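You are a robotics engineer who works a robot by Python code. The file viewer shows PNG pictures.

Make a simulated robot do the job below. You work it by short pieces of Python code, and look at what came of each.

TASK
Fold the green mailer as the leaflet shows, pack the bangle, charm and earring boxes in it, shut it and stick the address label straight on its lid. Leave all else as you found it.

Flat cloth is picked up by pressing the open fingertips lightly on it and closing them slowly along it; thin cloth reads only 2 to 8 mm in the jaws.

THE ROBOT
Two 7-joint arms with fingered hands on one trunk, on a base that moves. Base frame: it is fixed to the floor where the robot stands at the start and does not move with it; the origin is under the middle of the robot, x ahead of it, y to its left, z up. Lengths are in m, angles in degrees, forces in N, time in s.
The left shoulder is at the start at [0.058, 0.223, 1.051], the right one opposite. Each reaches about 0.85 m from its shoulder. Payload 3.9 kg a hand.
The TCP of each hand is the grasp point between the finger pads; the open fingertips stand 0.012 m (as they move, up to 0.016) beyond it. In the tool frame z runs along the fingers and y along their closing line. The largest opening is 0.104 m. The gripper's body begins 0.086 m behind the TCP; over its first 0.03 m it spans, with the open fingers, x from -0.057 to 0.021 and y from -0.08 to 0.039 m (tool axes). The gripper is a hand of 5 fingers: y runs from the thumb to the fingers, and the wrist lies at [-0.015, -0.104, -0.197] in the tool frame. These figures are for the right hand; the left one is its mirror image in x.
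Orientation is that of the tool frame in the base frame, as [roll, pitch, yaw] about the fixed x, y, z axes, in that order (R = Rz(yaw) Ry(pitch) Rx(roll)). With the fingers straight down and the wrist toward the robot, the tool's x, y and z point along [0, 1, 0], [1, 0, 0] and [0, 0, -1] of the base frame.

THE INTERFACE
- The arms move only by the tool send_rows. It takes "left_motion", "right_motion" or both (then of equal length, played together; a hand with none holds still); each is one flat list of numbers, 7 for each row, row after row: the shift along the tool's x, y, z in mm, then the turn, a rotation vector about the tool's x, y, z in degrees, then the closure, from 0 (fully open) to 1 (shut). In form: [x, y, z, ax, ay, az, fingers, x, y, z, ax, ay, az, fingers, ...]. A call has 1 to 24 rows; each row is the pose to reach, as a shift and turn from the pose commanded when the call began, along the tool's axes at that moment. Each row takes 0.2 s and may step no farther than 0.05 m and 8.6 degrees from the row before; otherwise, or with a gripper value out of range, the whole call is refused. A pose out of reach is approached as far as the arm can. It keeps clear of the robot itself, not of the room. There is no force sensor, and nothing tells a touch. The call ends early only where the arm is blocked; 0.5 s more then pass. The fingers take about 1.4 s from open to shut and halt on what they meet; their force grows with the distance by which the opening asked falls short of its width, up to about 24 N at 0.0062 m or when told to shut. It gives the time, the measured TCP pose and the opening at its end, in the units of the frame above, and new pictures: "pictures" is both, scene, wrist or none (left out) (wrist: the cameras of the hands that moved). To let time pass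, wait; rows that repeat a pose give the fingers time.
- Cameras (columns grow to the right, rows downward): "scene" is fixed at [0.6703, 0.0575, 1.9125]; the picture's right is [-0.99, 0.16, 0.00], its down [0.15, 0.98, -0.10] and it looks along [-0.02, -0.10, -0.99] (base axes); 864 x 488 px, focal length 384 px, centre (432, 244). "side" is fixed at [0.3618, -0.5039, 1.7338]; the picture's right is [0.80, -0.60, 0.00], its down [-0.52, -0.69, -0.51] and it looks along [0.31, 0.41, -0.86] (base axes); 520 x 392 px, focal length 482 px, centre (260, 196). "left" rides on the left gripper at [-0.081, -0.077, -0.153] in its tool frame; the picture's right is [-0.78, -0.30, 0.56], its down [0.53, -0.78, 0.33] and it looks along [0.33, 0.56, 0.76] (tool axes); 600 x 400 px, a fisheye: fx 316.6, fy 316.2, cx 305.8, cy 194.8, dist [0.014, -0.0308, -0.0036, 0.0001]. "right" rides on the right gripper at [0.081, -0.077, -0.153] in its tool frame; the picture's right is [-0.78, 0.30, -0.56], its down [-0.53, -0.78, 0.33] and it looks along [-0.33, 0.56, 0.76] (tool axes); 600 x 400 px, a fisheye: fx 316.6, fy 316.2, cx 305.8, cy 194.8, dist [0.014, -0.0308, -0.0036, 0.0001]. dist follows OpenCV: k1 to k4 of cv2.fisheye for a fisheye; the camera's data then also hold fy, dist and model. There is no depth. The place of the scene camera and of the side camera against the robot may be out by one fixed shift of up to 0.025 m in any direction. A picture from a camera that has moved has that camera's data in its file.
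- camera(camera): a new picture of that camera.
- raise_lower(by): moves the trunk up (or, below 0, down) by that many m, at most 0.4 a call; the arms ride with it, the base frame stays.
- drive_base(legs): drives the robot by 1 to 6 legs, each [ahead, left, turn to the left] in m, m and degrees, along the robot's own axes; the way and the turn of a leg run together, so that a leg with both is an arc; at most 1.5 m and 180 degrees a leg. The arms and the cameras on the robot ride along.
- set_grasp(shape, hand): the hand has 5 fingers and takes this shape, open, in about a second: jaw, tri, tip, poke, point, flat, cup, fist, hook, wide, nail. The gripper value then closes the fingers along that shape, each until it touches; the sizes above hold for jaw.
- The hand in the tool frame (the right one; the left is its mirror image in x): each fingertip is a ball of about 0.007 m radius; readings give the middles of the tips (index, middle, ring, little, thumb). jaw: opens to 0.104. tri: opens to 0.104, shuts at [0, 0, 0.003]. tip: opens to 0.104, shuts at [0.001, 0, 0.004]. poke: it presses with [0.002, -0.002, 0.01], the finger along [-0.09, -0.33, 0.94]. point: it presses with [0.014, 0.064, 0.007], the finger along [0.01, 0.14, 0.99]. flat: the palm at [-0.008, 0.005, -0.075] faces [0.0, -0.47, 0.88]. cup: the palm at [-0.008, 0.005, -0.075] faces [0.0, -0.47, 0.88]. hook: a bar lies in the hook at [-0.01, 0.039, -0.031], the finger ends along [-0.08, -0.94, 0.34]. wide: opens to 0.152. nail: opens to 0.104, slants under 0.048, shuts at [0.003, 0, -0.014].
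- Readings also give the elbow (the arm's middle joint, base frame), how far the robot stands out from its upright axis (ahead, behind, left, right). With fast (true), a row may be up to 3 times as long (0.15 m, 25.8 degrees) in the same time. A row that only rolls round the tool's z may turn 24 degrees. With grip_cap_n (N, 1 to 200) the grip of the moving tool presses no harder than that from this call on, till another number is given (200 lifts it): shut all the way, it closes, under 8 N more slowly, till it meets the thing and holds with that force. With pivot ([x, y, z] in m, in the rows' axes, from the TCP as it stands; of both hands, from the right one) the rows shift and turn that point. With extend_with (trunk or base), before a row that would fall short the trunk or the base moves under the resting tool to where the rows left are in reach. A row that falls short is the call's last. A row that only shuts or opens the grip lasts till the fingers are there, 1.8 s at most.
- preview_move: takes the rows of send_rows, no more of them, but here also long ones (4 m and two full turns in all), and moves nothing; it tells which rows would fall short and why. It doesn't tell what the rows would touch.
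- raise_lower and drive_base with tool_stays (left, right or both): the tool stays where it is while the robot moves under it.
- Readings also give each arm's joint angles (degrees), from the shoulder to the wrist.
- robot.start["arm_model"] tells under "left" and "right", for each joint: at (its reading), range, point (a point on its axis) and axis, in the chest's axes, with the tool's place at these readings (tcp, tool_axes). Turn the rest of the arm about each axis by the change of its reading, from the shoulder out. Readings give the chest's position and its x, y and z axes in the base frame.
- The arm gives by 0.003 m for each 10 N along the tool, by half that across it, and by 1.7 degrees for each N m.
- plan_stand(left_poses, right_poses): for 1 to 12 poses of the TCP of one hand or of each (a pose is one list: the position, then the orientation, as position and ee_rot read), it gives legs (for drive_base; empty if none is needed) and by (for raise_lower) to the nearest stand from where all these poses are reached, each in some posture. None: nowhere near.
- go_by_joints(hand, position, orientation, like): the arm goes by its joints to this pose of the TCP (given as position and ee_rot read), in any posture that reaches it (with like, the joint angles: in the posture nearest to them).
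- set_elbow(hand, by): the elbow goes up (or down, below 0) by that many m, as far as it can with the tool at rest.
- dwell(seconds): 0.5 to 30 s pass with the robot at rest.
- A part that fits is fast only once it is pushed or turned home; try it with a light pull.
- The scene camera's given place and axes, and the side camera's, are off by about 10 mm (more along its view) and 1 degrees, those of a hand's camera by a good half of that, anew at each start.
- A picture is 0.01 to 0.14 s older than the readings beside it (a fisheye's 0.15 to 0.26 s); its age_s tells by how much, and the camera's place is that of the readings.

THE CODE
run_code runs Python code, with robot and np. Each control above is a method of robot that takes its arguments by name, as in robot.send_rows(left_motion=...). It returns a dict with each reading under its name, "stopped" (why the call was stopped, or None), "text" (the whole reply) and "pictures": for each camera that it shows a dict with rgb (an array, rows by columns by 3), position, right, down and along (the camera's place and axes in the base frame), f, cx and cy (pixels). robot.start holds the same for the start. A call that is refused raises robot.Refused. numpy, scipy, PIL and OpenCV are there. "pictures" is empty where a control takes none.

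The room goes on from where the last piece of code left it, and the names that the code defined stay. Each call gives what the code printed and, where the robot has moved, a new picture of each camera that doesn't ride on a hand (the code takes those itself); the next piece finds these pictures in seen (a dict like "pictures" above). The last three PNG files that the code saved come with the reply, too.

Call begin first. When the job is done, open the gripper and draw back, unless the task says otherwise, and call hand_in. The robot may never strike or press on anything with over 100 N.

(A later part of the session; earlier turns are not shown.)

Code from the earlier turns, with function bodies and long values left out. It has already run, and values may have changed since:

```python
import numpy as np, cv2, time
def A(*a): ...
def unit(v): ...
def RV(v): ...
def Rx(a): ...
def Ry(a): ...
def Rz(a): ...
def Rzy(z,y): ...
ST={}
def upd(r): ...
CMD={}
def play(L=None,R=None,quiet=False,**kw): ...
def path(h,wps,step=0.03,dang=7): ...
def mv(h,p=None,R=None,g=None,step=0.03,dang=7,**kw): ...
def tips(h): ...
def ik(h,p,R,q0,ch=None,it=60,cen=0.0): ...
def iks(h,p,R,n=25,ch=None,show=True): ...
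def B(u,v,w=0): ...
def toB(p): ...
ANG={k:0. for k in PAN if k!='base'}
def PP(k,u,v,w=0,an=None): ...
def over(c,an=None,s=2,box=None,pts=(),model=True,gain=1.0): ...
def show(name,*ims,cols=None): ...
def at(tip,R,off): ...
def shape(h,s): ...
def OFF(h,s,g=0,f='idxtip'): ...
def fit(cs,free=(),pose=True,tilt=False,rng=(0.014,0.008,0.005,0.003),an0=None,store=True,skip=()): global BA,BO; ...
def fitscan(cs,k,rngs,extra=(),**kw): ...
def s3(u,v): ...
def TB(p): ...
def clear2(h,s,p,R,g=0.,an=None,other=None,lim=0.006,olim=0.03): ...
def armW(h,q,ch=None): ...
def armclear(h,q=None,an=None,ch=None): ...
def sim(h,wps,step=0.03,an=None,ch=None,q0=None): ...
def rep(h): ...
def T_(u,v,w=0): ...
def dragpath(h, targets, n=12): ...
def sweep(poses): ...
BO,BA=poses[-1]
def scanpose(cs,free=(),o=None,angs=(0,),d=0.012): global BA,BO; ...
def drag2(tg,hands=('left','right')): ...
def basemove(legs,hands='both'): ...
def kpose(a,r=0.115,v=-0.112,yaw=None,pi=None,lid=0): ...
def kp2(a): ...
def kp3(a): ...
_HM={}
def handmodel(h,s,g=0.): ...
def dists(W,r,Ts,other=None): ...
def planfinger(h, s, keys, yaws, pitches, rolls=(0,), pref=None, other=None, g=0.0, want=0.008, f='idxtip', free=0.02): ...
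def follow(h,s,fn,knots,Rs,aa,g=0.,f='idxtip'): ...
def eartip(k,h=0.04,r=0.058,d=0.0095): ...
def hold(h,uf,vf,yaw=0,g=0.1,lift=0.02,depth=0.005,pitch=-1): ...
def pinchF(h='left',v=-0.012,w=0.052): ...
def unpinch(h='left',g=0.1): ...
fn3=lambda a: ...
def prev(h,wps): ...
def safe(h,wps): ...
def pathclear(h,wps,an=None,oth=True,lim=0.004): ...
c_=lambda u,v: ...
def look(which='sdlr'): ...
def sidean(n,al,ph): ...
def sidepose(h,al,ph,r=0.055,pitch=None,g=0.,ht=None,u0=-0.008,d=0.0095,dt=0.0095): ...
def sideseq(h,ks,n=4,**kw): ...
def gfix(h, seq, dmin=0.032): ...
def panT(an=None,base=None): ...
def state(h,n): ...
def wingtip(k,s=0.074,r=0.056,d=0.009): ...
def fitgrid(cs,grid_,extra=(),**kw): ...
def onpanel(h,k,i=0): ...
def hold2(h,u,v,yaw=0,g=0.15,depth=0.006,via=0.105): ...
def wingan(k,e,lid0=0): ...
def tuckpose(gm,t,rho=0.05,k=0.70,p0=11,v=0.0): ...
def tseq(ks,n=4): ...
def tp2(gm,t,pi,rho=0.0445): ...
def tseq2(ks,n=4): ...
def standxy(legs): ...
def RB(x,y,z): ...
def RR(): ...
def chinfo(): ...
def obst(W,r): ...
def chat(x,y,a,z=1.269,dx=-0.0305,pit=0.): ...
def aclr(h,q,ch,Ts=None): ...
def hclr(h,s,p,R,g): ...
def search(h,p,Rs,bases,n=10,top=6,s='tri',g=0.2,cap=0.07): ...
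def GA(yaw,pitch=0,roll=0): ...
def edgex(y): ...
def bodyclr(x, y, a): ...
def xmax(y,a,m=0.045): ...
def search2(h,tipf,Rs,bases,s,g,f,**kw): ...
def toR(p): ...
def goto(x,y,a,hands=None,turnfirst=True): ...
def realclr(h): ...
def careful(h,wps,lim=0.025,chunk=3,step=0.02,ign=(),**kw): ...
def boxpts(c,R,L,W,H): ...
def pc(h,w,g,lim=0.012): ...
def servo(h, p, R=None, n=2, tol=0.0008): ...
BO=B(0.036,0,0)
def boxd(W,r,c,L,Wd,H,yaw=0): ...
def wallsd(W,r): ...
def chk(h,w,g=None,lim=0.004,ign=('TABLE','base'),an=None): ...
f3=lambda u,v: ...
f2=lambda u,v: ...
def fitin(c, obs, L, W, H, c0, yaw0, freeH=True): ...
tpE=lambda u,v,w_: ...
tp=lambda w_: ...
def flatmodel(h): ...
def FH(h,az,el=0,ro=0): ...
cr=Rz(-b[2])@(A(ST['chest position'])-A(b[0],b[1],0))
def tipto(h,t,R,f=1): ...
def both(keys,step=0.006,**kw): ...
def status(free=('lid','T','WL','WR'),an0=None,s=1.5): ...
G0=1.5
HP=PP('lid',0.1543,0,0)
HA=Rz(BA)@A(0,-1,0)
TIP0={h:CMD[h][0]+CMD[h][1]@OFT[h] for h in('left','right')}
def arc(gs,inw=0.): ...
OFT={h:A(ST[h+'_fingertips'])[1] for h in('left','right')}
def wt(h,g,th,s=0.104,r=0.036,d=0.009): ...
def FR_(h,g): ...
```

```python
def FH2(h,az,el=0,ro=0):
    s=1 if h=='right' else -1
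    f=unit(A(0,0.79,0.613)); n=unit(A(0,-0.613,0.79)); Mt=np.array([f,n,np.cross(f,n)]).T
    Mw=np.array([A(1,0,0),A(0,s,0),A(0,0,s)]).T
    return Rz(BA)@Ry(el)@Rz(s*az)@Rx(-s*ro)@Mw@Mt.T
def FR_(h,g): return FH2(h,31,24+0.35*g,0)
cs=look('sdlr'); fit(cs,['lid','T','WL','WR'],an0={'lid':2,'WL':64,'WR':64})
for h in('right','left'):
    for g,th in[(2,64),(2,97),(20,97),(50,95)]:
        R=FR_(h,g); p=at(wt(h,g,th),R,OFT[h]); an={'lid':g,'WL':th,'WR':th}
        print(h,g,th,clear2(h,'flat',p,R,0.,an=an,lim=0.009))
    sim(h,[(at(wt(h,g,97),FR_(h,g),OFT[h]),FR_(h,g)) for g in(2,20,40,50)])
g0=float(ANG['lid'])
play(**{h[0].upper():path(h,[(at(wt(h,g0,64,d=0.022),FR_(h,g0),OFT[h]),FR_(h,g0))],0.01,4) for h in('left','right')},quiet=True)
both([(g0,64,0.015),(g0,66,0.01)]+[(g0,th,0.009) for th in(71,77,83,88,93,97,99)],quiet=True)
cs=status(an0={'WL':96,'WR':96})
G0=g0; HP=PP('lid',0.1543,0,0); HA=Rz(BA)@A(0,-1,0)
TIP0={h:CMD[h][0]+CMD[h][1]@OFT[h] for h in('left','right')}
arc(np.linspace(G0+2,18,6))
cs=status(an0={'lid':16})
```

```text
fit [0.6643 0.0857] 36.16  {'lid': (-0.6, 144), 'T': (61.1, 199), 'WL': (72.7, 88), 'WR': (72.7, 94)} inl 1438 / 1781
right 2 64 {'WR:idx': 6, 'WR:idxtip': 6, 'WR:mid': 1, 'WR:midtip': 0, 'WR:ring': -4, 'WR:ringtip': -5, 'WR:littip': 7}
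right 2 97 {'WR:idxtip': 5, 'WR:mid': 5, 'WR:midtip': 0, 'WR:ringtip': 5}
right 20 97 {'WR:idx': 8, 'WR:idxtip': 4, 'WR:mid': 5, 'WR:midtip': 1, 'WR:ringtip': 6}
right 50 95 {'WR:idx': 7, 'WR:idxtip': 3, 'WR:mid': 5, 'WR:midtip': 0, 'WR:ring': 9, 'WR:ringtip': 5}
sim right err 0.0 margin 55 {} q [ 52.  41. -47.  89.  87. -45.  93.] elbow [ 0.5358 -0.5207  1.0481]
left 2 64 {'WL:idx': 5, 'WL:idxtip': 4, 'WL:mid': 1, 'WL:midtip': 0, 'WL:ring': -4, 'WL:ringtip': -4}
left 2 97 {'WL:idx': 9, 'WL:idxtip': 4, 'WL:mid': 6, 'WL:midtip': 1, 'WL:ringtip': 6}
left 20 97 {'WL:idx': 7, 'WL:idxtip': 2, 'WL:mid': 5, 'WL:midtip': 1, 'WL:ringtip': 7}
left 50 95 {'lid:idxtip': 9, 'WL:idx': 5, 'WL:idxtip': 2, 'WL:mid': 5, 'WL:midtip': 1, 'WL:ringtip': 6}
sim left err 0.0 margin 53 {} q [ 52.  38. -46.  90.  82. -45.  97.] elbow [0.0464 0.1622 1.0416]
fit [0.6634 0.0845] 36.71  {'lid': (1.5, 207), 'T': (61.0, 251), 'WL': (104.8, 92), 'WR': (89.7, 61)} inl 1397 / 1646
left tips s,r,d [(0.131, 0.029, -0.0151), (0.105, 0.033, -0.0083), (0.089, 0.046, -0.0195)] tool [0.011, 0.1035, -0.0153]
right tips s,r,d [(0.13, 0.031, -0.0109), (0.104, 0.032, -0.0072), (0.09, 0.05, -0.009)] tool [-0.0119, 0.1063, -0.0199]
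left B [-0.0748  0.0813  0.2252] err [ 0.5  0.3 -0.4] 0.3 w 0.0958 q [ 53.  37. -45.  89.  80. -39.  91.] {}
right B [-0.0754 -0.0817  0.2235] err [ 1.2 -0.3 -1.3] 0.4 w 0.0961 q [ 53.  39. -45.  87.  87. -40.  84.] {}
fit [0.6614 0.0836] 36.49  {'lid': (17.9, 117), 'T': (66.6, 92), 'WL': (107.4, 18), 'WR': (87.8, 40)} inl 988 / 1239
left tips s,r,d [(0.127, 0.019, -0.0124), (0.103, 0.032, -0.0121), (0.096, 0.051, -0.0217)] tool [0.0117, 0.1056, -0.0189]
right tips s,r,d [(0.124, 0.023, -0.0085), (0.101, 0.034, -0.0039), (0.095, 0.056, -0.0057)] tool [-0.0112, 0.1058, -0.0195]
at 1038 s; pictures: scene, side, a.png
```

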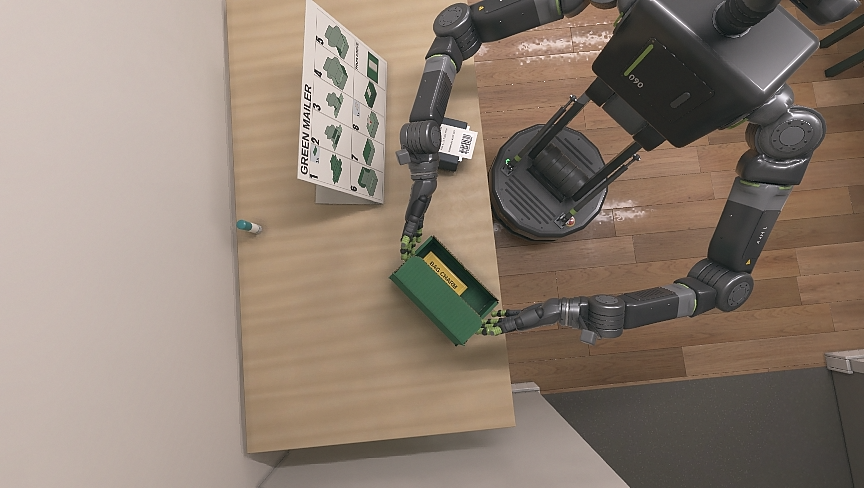

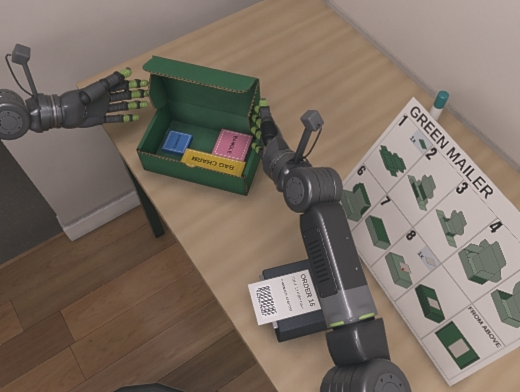

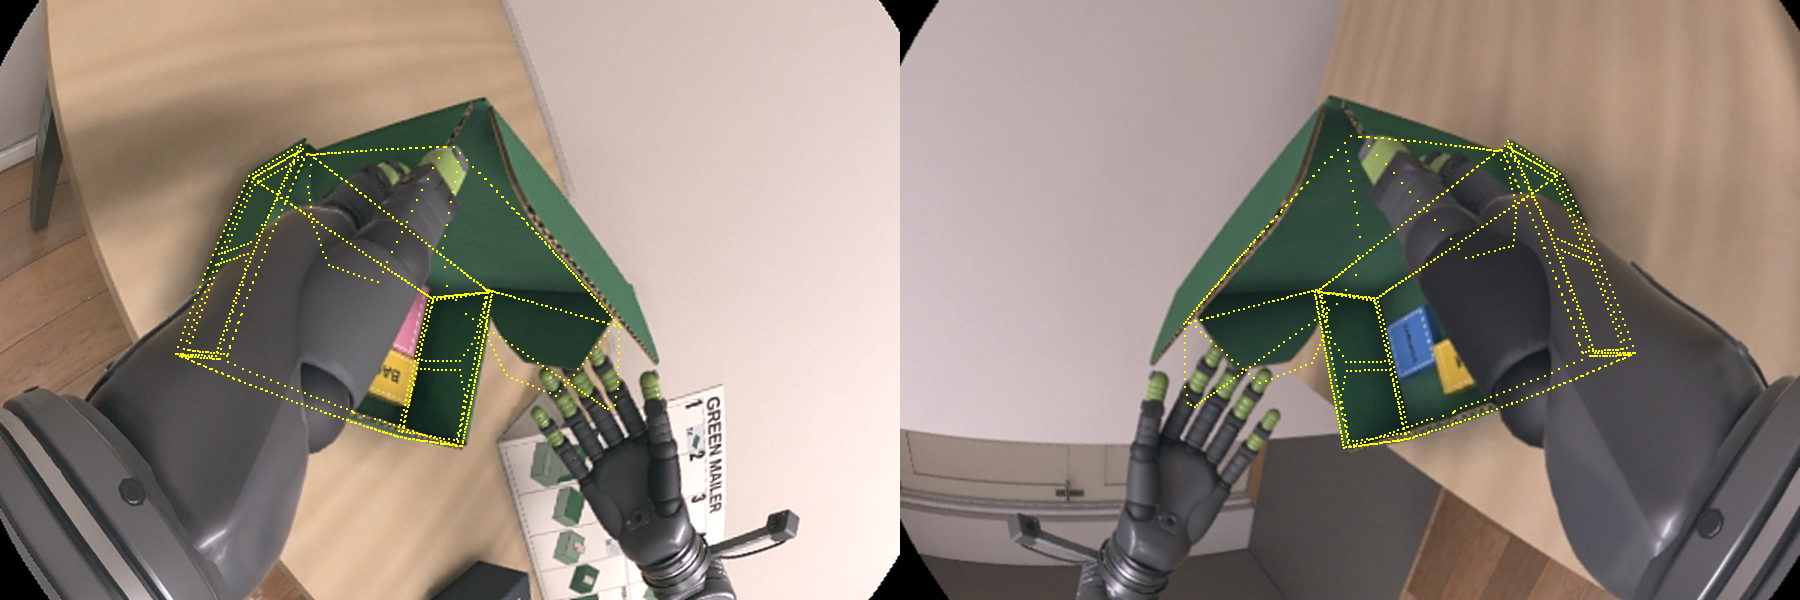

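```python
fit(cs,['lid','T','WL','WR'],an0={'lid':9,'T':61,'WL':100,'WR':94})
for h in('left','right'):
    k='WL' if h=='left' else 'WR'; T=panT()[k]; q=(tips(h)-T[:3,3])@T[:3,:3]
    print(h,'tips s,r,d',[(round(x[0]-0.1543,3),round(abs(x[1])-0.11,3),round(x[2],4)) for x in q.tolist()])
    print([toB(t).round(3) for t in tips(h)])
show('a.png',over(cs[2],s=1.5,gain=1.4),over(cs[3],s=1.5,gain=1.4))
```

```text
fit [0.6613 0.0842] 36.53  {'lid': (8.4, 216), 'T': (61.2, 216), 'WL': (101.0, 99), 'WR': (94.7, 55)} inl 1401 / 1652
left tips s,r,d [(0.121, 0.041, -0.0137), (0.096, 0.049, -0.0112), (0.085, 0.068, -0.0183), (0.084, 0.099, -0.0321), (0.169, 0.053, -0.0343)]
[array([0.013, 0.116, 0.19 ]), array([0.01 , 0.112, 0.164]), array([-0.008,  0.115,  0.15 ]), array([-0.04 ,  0.123,  0.143]), array([-0.01 ,  0.134,  0.235])]
right tips s,r,d [(0.119, 0.042, -0.0134), (0.094, 0.05, -0.0098), (0.084, 0.07, -0.0142), (0.08, 0.1, -0.0267), (0.167, 0.056, -0.0316)]
[array([ 0.014, -0.12 ,  0.187]), array([ 0.01 , -0.116,  0.162]), array([-0.008, -0.118,  0.149]), array([-0.038, -0.128,  0.14 ]), array([-0.009, -0.137,  0.233])]
at 1038 s; pictures: a.png
```

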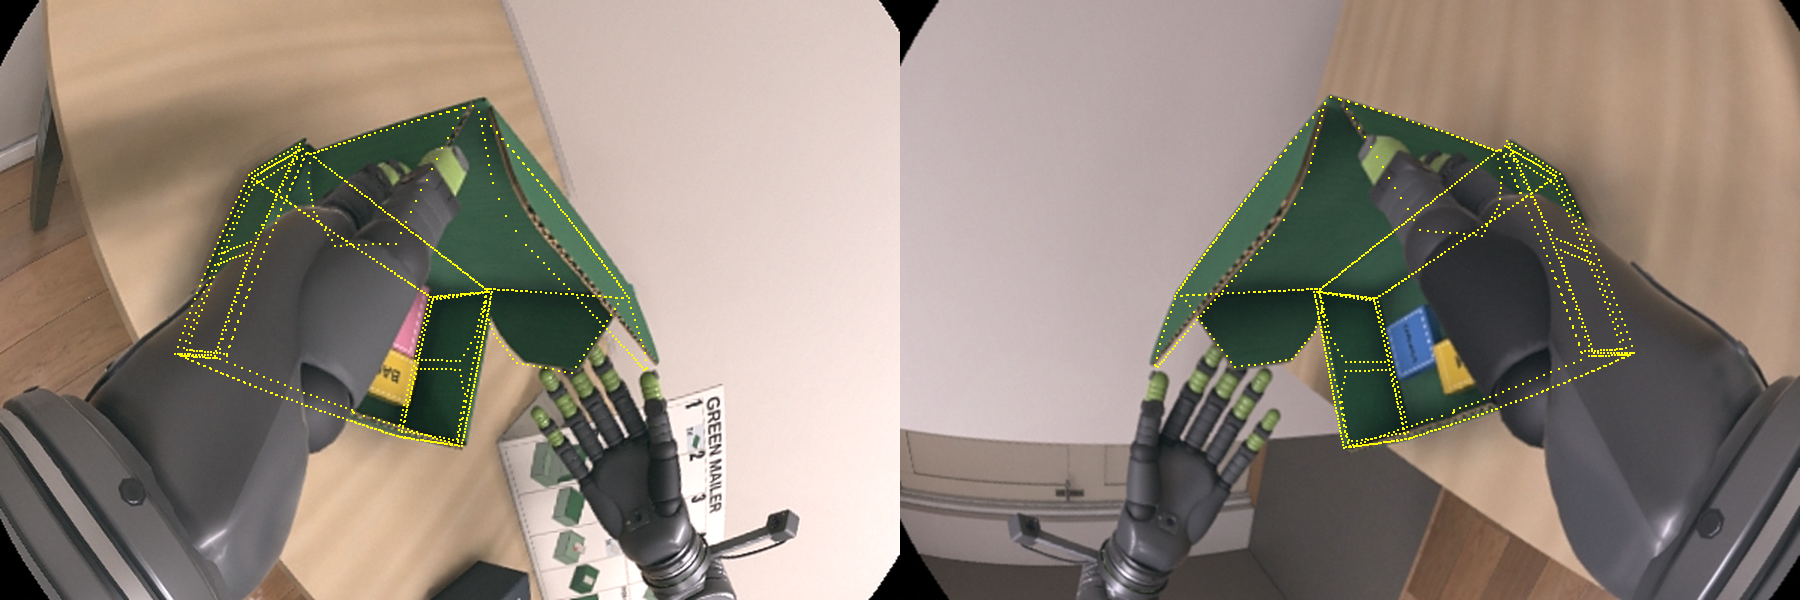

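```python
arc(np.linspace(14,2,4),inw=-0.005)
both([(1.5,75,0.015),(1.5,64,0.03),(1.5,64,0.06)],quiet=True)
cs=look('sdlr'); fit(cs,['lid','T','WL','WR'],an0={'lid':1,'T':61,'WL':75,'WR':72})
def cornerpose(h,g,th,rho,sT=0.092,rT=0.045,sF=0.10,vin=0.02,dT=0.0095,dF=0.0095,shape_='tri'):
    sv=1 if h=='left' else -1; k='WL' if h=='left' else 'WR'; an={'lid':g,k:th}
    tT=PP(k,0.1543+sT,sv*(0.11+rT),-dT,an); tF=PP('lid',0.1543+sF,sv*(0.11-vin),-dF,an)
    D=np.linalg.norm(tF-tT); gg=float(np.clip((0.1174-D)/0.103,0,1)); y=unit(tF-tT)
    T=panT(an)['lid']; down=-T[:3,0]; inward=-sv*T[:3,1]
    z0=unit(down-y*(down@y)); z1=np.cross(y,z0); z1*=np.sign(z1@inward)
    z=z0*np.cos(np.radians(rho))+z1*np.sin(np.radians(rho)); R=Rzy(z,y)
    return at(tT,R,OFF(h,shape_,gg,'thtip')),R,gg
for rho in(30,45,60,75):
  for g in(0,25,45):
    p,R,gg=cornerpose('right',g,96,rho); an={'lid':g,'WL':96,'WR':96}
    o=iks('right',p,R,n=12,show=False); o=[x for x in o if x[1][5]<0]
    print(rho,g,round(gg,2),clear2('right','tri',p,R,gg,an=an,lim=0.007,olim=0.06),toB(p+R@A(-0.015,-0.104,-0.197)).round(2),(round(o[0][0]),o[0][1].round(0)) if o else None)
```

```text
left B [-0.0508  0.0858  0.2334] err [1.3 1.5 1.4] 0.3 w 0.0958 q [ 53.  35. -44.  84.  83. -37.  81.] {}
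right B [-0.0511 -0.0874  0.2302] err [ 2.   0.4 -1.7] 0.5 w 0.0961 q [ 53.  36. -43.  81.  90. -38.  74.] {}
fit [0.6636 0.0867] 35.79  {'lid': (-0.2, 196), 'T': (61.3, 205), 'WL': (74.9, 107), 'WR': (73.4, 111)} inl 1554 / 1874
30 0 0.55 {'lid:idx': -1, 'lid:idxtip': -2, 'lid:mid': 7, 'lid:midtip': 6, 'T:idx': 2, 'WR:idx': 4, 'WR:th': 4, 'WR:thtip': 1} [-0.01 -0.26  0.32] None
30 25 0.55 {'lid:idx': -1, 'lid:idxtip': -2, 'lid:mid': 7, 'lid:midtip': 6, 'T:idx': 2, 'WR:idx': 4, 'WR:th': 4, 'WR:thtip': 1} [-0.11 -0.26  0.26] (47, array([ 60.,  24., -41.,  59.,  86., -40., -24.]))
30 45 0.55 {'lid:idx': -1, 'lid:idxtip': -2, 'lid:mid': 7, 'lid:midtip': 6, 'T:idx': 2, 'WR:idx': 4, 'WR:th': 4, 'WR:thtip': 1} [-0.16 -0.26  0.19] (44, array([ 42.,  21., -26.,  71.,  89., -30., -52.]))
45 0 0.55 {'lid:idx': 0, 'lid:idxtip': -2, 'lid:mid': 7, 'lid:midtip': 5, 'WR:th': 6, 'WR:thtip': 1} [ 0.01 -0.29  0.29] None
45 25 0.55 {'lid:idx': 0, 'lid:idxtip': -2, 'lid:mid': 7, 'lid:midtip': 5, 'WR:th': 6, 'WR:thtip': 1} [-0.08 -0.29  0.24] (36, array([ 65.,  18., -36.,  38., 107., -52., -44.]))
45 45 0.55 {'lid:idx': 0, 'lid:idxtip': -2, 'lid:mid': 7, 'lid:midtip': 5, 'WR:th': 6, 'WR:thtip': 1} [-0.12 -0.29  0.18] (37, array([ 53.,  25., -39.,  54., 127., -40., -71.]))
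60 0 0.55 {'lid:idx': 1, 'lid:idxtip': -2, 'lid:mid': 7, 'lid:midtip': 4, 'WR:thtip': 1, 'LEAF:wristtip': 27, 'LEAFB:wristtip': 43} [ 0.02 -0.31  0.24] None
60 25 0.55 {'lid:idx': 1, 'lid:idxtip': -2, 'lid:mid': 7, 'lid:midtip': 4, 'WR:thtip': 1, 'LEAF:wristtip': 37} [-0.04 -0.31  0.21] None
60 45 0.55 {'lid:idx': 1, 'lid:idxtip': -2, 'lid:mid': 7, 'lid:midtip': 4, 'WR:thtip': 1, 'LEAF:wristtip': 36} [-0.08 -0.31  0.16] (14, array([  77.,   15., -128.,   16., -132.,  -68.,  -94.]))
75 0 0.55 {'lid:idx': 2, 'lid:idxtip': -1, 'lid:mid': 6, 'lid:midtip': 3, 'WR:thtip': 1, 'LEAF:wristtip': -2, 'LEAFB:wristtip': 34} [ 0.04 -0.33  0.2 ] None
75 25 0.55 {'lid:idx': 2, 'lid:idxtip': -1, 'lid:mid': 6, 'lid:midtip': 3, 'WR:thtip': 1, 'LEAF:wristtip': -9} [-0.01 -0.33  0.17] None
75 45 0.55 {'lid:idx': 2, 'lid:idxtip': -1, 'lid:mid': 6, 'lid:midtip': 3, 'WR:thtip': 1, 'LEAF:wristtip': -11} [-0.04 -0.33  0.13] None
at 1042 s; pictures: scene, side
```

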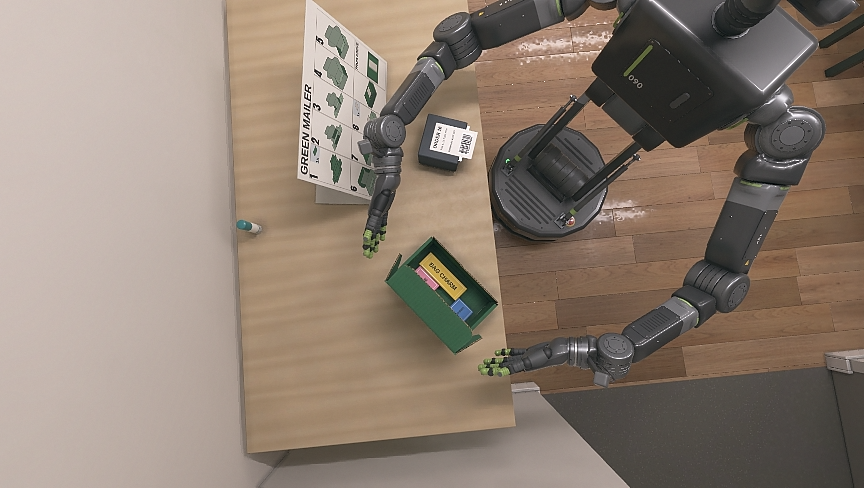

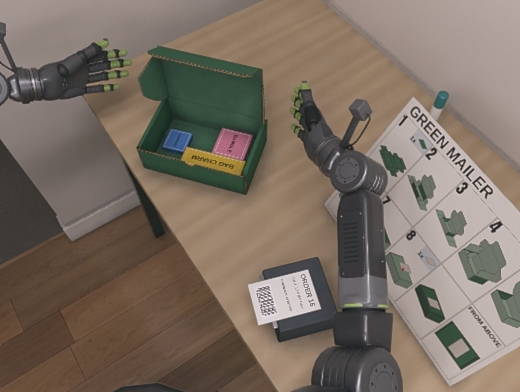

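```python
def cornerpose(h,g,th,rho=42,sT=0.092,rT=0.045,vin=0.024,dT=0.0095,dF=0.0085,out=0.,back=0.,gfix_=None):
    sF=np.interp(g,[0,25,50],[0.122,0.105,0.088])
    sv=1 if h=='left' else -1; k='WL' if h=='left' else 'WR'; an={'lid':g,k:th}
    tT=PP(k,0.1543+sT,sv*(0.11+rT),-dT,an); tF=PP('lid',0.1543+sF,sv*(0.11-vin),-dF,an)
    gg=CGRIP; a,b=TRI[h]; D=np.linalg.norm(b-a)
    # keep the grip fixed: slide the index inward or outward till the distance fits
    T=panT(an)['lid']; down=-T[:3,0]; inward=-sv*T[:3,1]
    d=tF-tT; di=d@inward; rest=d-inward*di; di2=np.sqrt(max(D*D-rest@rest,1e-6)); y=unit(rest+inward*di2)
    z0=unit(down-y*(down@y)); z1=np.cross(y,z0); z1*=np.sign(z1@inward)
    z=z0*np.cos(np.radians(rho))+z1*np.sin(np.radians(rho))
    R=Rzy(z,y)@Rzy(A(0,0,1)-unit(b-a)*unit(b-a)[2],b-a).T
    if gfix_: print('index inside by',round(vin+di2-di,4))
    return at(tT,R,a)-inward*out-T[:3,2]*back,R
CGRIP=0.46
TRI={h:(A(0,-0.0355,0.0035),A(0.009*(1 if h=='right' else -1),0.035,0.0045)) for h in('left','right')}
for h in('right','left'): print(h,clear2(h,'tri',*CMD[h],0.,lim=0.02))
st2=B(-0.60,0,0); b=ST['robot x, y, heading']; ch=chat(st2[0],st2[1],BA,cr[2],cr[0],1.2); print(bodyclr(st2[0],st2[1],BA))
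q=A(60,30,-45,70,90,-40,-20)
for g in(0,12,25,38,50):
    p,R=cornerpose('right',g,96,gfix_=True); an={'lid':g,'WL':96,'WR':96}; q,e=ik('right',p,R,q,ch)
    print(g,clear2('right','tri',p,R,CGRIP,an=an,lim=0.007,olim=0.06),toB(p+R@A(-0.015,-0.104,-0.197)).round(2),q.round(0),round(e,4),{k:round(v*1000) for k,v in aclr('right',q,ch).items() if v<0.1})
p,R=cornerpose('right',0,96,out=0.05,back=0.006); q,e=ik('right',p,R,q,ch); print(clear2('right','tri',p,R,CGRIP,lim=0.015,olim=0.06),q.round(0),e,{k:round(v*1000) for k,v in aclr('right',q,ch).items() if v<0.1})
```

```text
right {'WR:midtip': 16}
left {'WL:midtip': 17}
0.26817750677289987
index inside by 0.03
0 {'lid:idx': 2, 'lid:idxtip': 1, 'T:idx': 6, 'WR:thtip': 2, 'LEAF:wristtip': 57} [-0.01 -0.3   0.27] [ 65.  23. -41.  47. 109. -58. -24.] 0.0002 {'LEAF': 60, 'LEAFB': 70, 'DISP': 94}
index inside by 0.0357
12 {'lid:idx': 3, 'lid:idxtip': 1, 'WR:th': 6, 'WR:thtip': 2} [-0.02 -0.29  0.27] [ 62.  26. -42.  56. 107. -56. -28.] 0.0 {'LEAF': 71, 'LEAFB': 85, 'DISP': 82}
index inside by 0.0393
25 {'lid:idx': 4, 'lid:idxtip': 1, 'WR:th': 6, 'WR:thtip': 2} [-0.05 -0.28  0.26] [ 57.  30. -43.  67. 103. -51. -29.] 0.0 {'LEAF': 90, 'DISP': 71}
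index inside by 0.041
38 {'lid:idx': 4, 'lid:idxtip': 1, 'WR:th': 5, 'WR:thtip': 2} [-0.08 -0.27  0.25] [ 53.  34. -45.  77.  97. -42. -28.] 0.0001 {'DISP': 65}
index inside by 0.041
50 {'lid:idx': 4, 'lid:idxtip': 1, 'WR:th': 4, 'WR:thtip': 1} [-0.11 -0.26  0.22] [ 48.  37. -46.  85.  89. -33. -26.] 0.0 {'DISP': 57}
{'LEAF:wristtip': 20, 'LEAFB:wristtip': 26} [ 68.  25. -42.  39. 114. -63. -32.] 5.672820645877518e-05 {'LEAF': 22, 'LEAFB': 28}
at 1042 s; pictures: none, as the robot has not moved
```

```python
CGRIP=0.5
play(**{h[0].upper():path(h,[(CMD[h][0]+A(0,0,0.09)+Rz(BA)@A(-0.06,0,0),None)]) for h in('left','right')},quiet=True)
for h in('left','right'): shape(h,'tri')
play(**{h[0].upper():[(*CMD[h],CGRIP)] for h in('left','right')},quiet=True,grip_cap_n=200); upd(robot.dwell(seconds=0.5))
TRI={h:(A(ST[h+'_fingertips'])[4],A(ST[h+'_fingertips'])[0]) for h in('left','right')}; print(TRI)
st2=B(-0.575,0,0); goto(st2[0],st2[1],BA,hands='both')
W_={}
for h in('left','right'):
    p,R=cornerpose(h,0,96,rho=37,out=0.035,back=0.007,gfix_=True)
    W_[h]=[(p+A(0,0,0.11)+Rz(BA)@A(-0.02,0,0),R),(p+A(0,0,0.06),R),(p,R)]
    sim(h,W_[h]); print(pathclear(h,W_[h],lim=0.012))
```

```text
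{'left': (array([-0.0001, -0.0336,  0.0022]), array([-0.0086,  0.0331,  0.0039])), 'right': (array([-0.0005, -0.0336,  0.0031]), array([0.0103, 0.0336, 0.0041]))}
base None [0.2001, -0.2488, 35.9]
index inside by 0.0214
sim left err 0.0001 margin 30 {} q [ 56.  34. -39.  70.  98. -46. -10.] elbow [0.1689 0.2178 1.0521]
{}
index inside by 0.0234
sim right err 0.0001 margin 32 {} q [ 57.  34. -39.  69.  98. -48.  -9.] elbow [ 0.6353 -0.4201  1.0559]
{}
at 1054 s; pictures: scene, side
```

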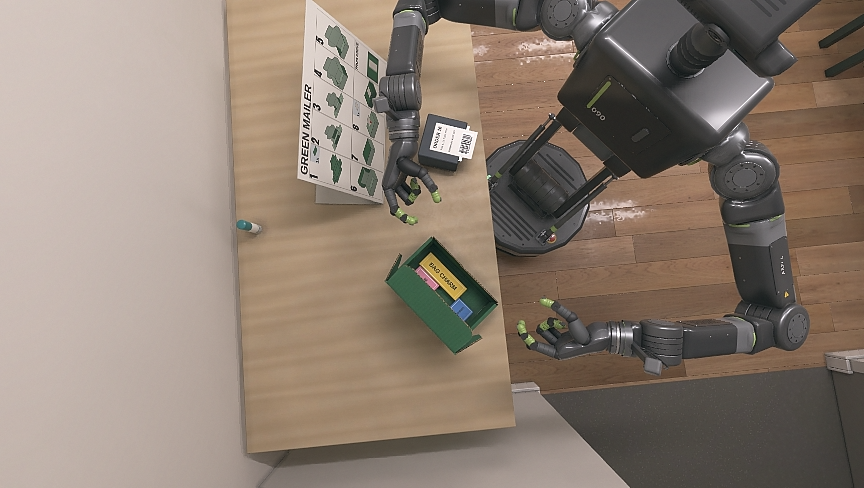

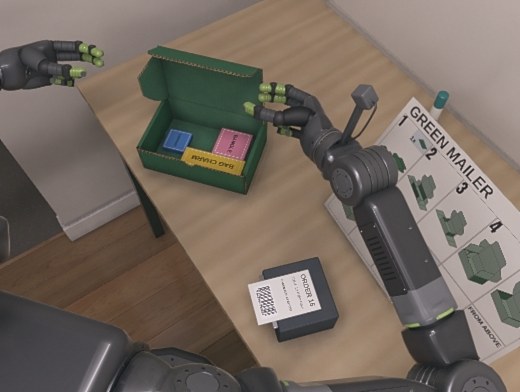

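```python
careful('right',W_['right'],chunk=4,step=0.025,ign=('BOX',)); careful('left',W_['left'],chunk=8,step=0.025,ign=('BOX',))
def status2(an0=None,free=('lid','T','WL','WR'),s=1.5,grid=None):
    cs=look('sdlr')
    if grid: fitgrid(cs,grid)
    fit(cs,list(free),an0=an0)
    for h in('left','right'):
        k='WL' if h=='left' else 'WR'; T=panT()[k]; x=((tips(h)[4]-T[:3,3])@T[:3,:3]).tolist(); T=panT()['lid']; y=((tips(h)[0]-T[:3,3])@T[:3,:3]).tolist()
        print(h,'thumb s,r,d',(round(x[0]-0.1543,3),round(abs(x[1])-0.11,3),round(x[2],4)),'index s,in,d',(round(y[0]-0.1543,3),round(0.11-abs(y[1]),3),round(y[2],4)))
    show('a.png',over(cs[2],s=s,gain=1.4),over(cs[3],s=s,gain=1.4)); return cs
cs=status2()
```

```text
right at [0.7997 0.0102 1.0272] q [ 57.  34. -39.  70.  98. -48.  -8.] elbow [0.6374, -0.4215, 1.0574] {'LEAF': 63, 'LEAFB': 71, 'DISP': 72} chest z 1.2009
left at [0.6341 0.2404 1.0256] q [ 55.  34. -38.  70.  98. -47. -10.] elbow [0.1684, 0.2195, 1.0519] {} chest z 1.2027
fit [0.6635 0.0864] 35.64  {'lid': (0.1, 227), 'T': (60.5, 219), 'WL': (74.6, 115), 'WR': (73.0, 128)} inl 1713 / 2024
left thumb s,r,d (0.092, 0.046, -0.0288) index s,in,d (0.121, -0.014, -0.0173)
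right thumb s,r,d (0.093, 0.047, -0.029) index s,in,d (0.123, -0.013, -0.0175)
at 1064 s; pictures: scene, side, a.png
```

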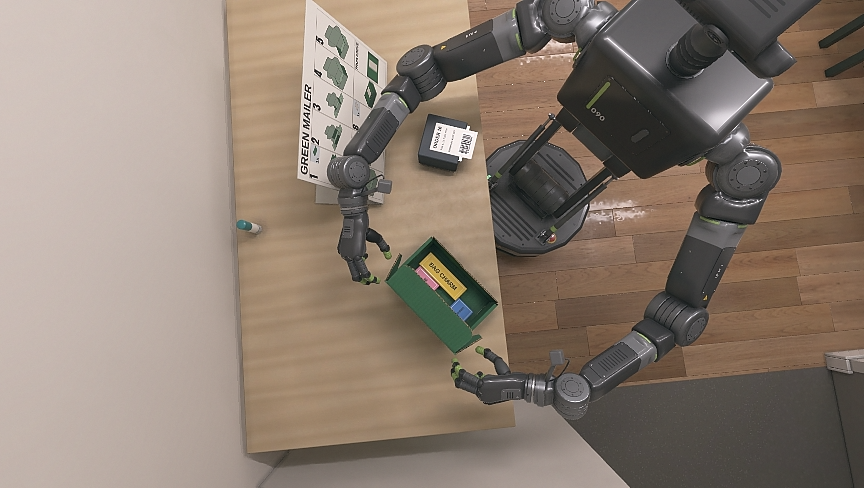

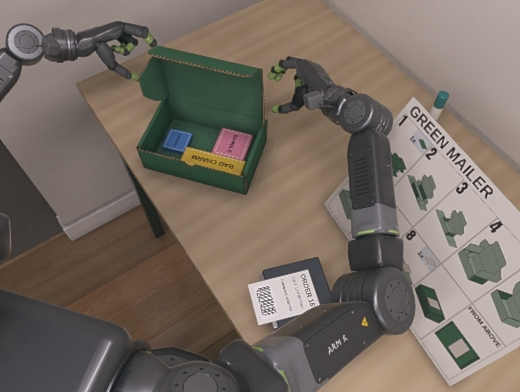

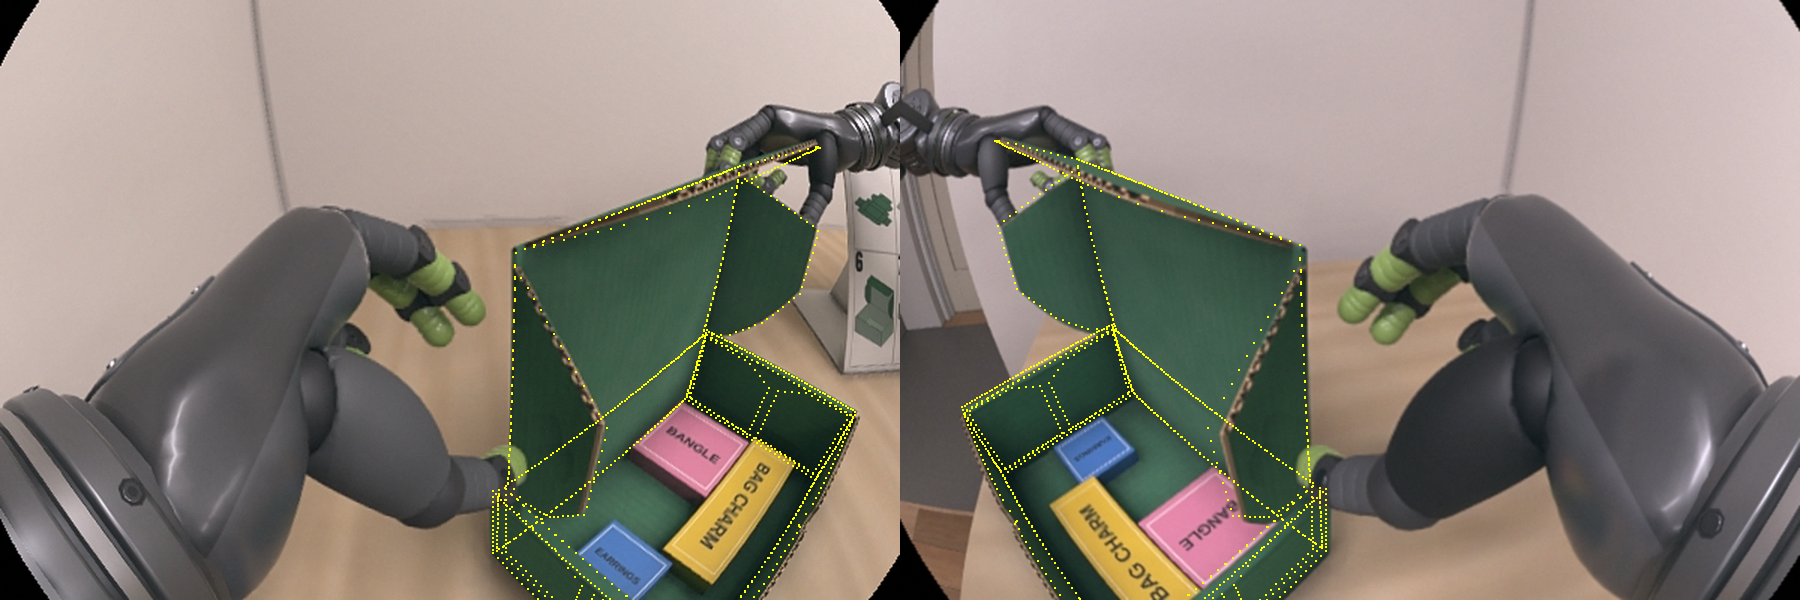

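```python
def corner(keys,**kw):
    seq={h:[(*cornerpose(h,g,th,rho=37,out=o,back=b_),None) for g,th,o,b_ in keys] for h in('left','right')}
    return play(L=seq['left'],R=seq['right'],**kw)
corner([(0,95,o,b_) for o,b_ in[(0.028,0.007),(0.021,0.007),(0.015,0.006),(0.01,0.005),(0.005,0.004),(0,0.003),(0,0)]],quiet=True)
corner([(g,95,0,0) for g in(3,6,9,12,15,18)])
cs=status2(an0={'lid':17,'WL':94,'WR':94})
```

```text
left B [0.0278 0.1026 0.1669] err [-0.1  0.3 -0.5] 0.2 w 0.0533 q [ 51.  35. -40.  81.  94. -43. -14.] {}
right B [ 0.031  -0.1038  0.1679] err [3.5 0.8 0.4] 0.2 w 0.0521 q [ 52.  35. -41.  81.  92. -44. -11.] {}
fit [0.6582 0.082 ] 36.35  {'lid': (14.7, 217), 'T': (60.6, 261), 'WL': (98.3, 82), 'WR': (89.6, 111)} inl 1580 / 1873
left thumb s,r,d (0.085, 0.043, -0.012) index s,in,d (0.108, 0.031, -0.0099)
right thumb s,r,d (0.087, 0.043, -0.0065) index s,in,d (0.108, 0.03, -0.0112)
at 1068 s; pictures: scene, side, a.png
```

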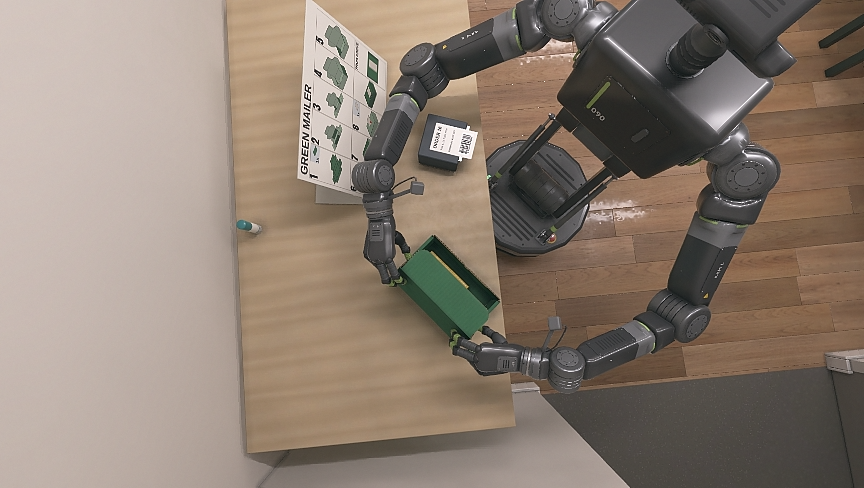

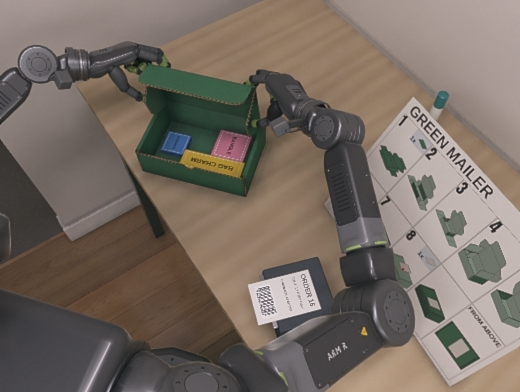

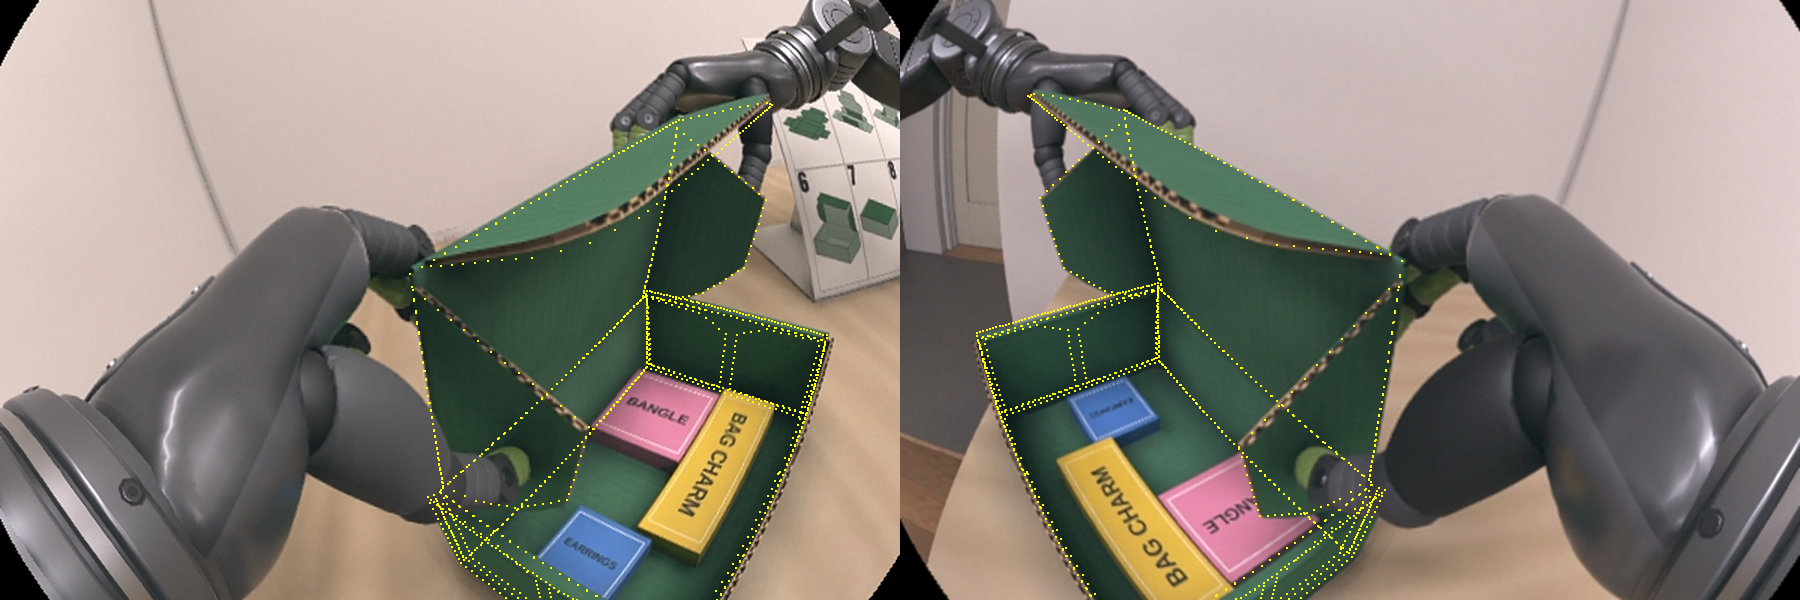

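```python
BO0,BA0=BO.copy(),BA
def rot_about(dg,n=3,extra=None):
    HP=PP('lid',0.1543,0,0); HA=Rz(BA)@A(0,-1,0); seq={}
    for h in('left','right'):
        p,R=CMD[h]; e=(extra or {}).get(h,np.zeros(3))
        seq[h]=[(HP+RV(HA*dg*t)@(p-HP)+e*t,RV(HA*dg*t*0.7)@R,None) for t in np.arange(1,n+1)/n]
    return play(L=seq['left'],R=seq['right'])
mv('right',CMD['right'][0]+Rz(BA)@A(0,0.003,0),quiet=True)
rot_about(9,4,{h:Rz(BA)@A(0.004,0,-0.003) for h in('left','right')})
cs=status2(an0={'lid':21,'WL':97,'WR':93}); print('slid',(BO-BO0)@Rz(BA))
```

```text
left B [0.027  0.1024 0.1566] err [ 0.6  0.5 -0.5] 0.1 w 0.051 q [ 46.  36. -39.  86.  93. -38. -20.] {}
right B [ 0.0252 -0.0996  0.1575] err [1.4 0.5 0.7] 0.2 w 0.0524 q [ 47.  36. -40.  86.  91. -39. -16.] {}
fit [0.6579 0.0817] 36.22  {'lid': (22.3, 223), 'T': (60.5, 259), 'WL': (97.9, 66), 'WR': (94.8, 121)} inl 1496 / 1835
left thumb s,r,d (0.082, 0.042, -0.0108) index s,in,d (0.101, 0.031, -0.0096)
right thumb s,r,d (0.083, 0.044, -0.0071) index s,in,d (0.102, 0.033, -0.0102)
slid [-0.0004 -0.      0.    ]
at 1071 s; pictures: scene, side, a.png
```

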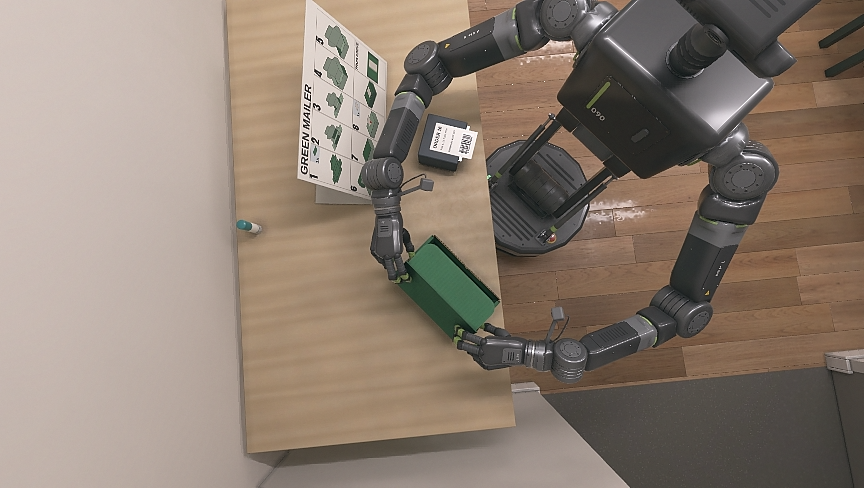

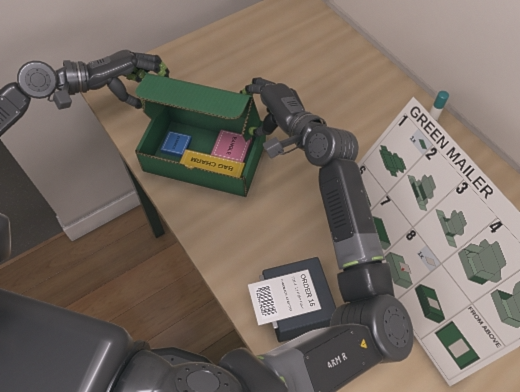

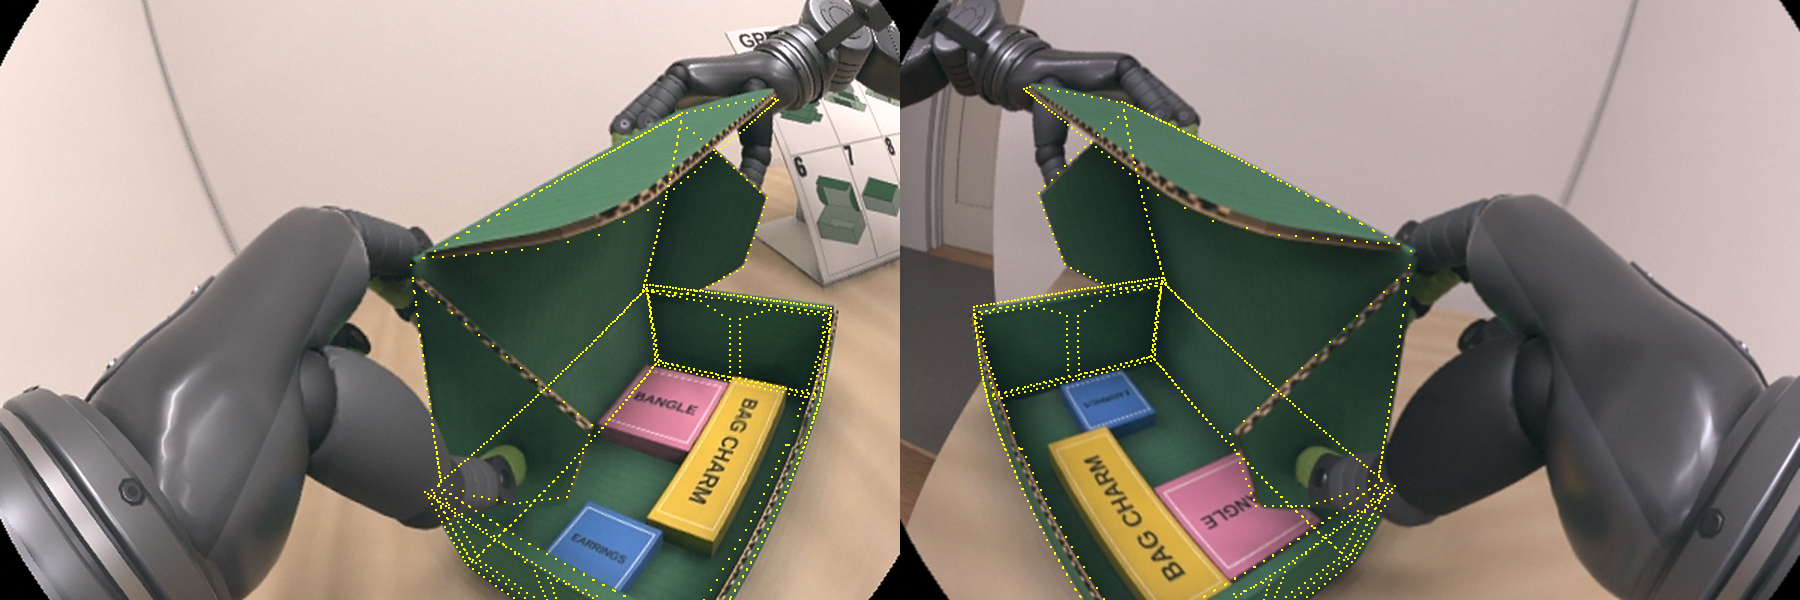

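```python
rot_about(10,4,{h:Rz(BA)@A(0.002,0,-0.001) for h in('left','right')})
cs=status2(an0={'lid':31}); print('slid',(BO-BO0)@Rz(BA))
if ANG['lid']>28 and min(ANG['WL'],ANG['WR'])>89:
    rot_about(11,4)
    cs=status2(an0={'lid':ANG['lid']+10}); print('slid',(BO-BO0)@Rz(BA)); print(realclr('right'))
```

```text
left B [0.0172 0.1019 0.146 ] err [ 1.9  0.7 -0.4] 0.3 w 0.0521 q [ 40.  36. -36.  89.  95. -33. -29.] {}
right B [ 0.014  -0.0994  0.1457] err [ 0.7  0.1 -0. ] 0.1 w 0.052 q [ 41.  37. -37.  90.  92. -33. -24.] {'DISP': 38}
fit [0.6569 0.0814] 36.46  {'lid': (30.4, 219), 'T': (60.1, 256), 'WL': (98.5, 57), 'WR': (94.7, 89)} inl 1372 / 1617
left thumb s,r,d (0.078, 0.042, -0.0106) index s,in,d (0.097, 0.032, -0.0104)
right thumb s,r,d (0.081, 0.046, -0.0068) index s,in,d (0.098, 0.032, -0.0082)
slid [-0.0014  0.0003  0.    ]
left B [0.0073 0.1025 0.1315] err [ 1.9  1.9 -2.4] 0.4 w 0.0516 q [ 34.  35. -32.  91.  99. -30. -42.] {}
right B [ 0.0054 -0.1012  0.1333] err [3.6 0.6 0.6] 0.2 w 0.0522 q [ 34.  36. -33.  92.  96. -29. -38.] {'DISP': 19}
fit [0.6558 0.0808] 36.51  {'lid': (40.6, 250), 'T': (60.1, 228), 'WL': (99.3, 68), 'WR': (96.0, 91)} inl 1316 / 1634
left thumb s,r,d (0.076, 0.044, -0.013) index s,in,d (0.092, 0.03, -0.0101)
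right thumb s,r,d (0.08, 0.046, -0.0087) index s,in,d (0.094, 0.031, -0.0092)
slid [-0.0026  0.0005  0.    ]
{'DISP': 20}
at 1075 s; pictures: scene, side, a.png
```

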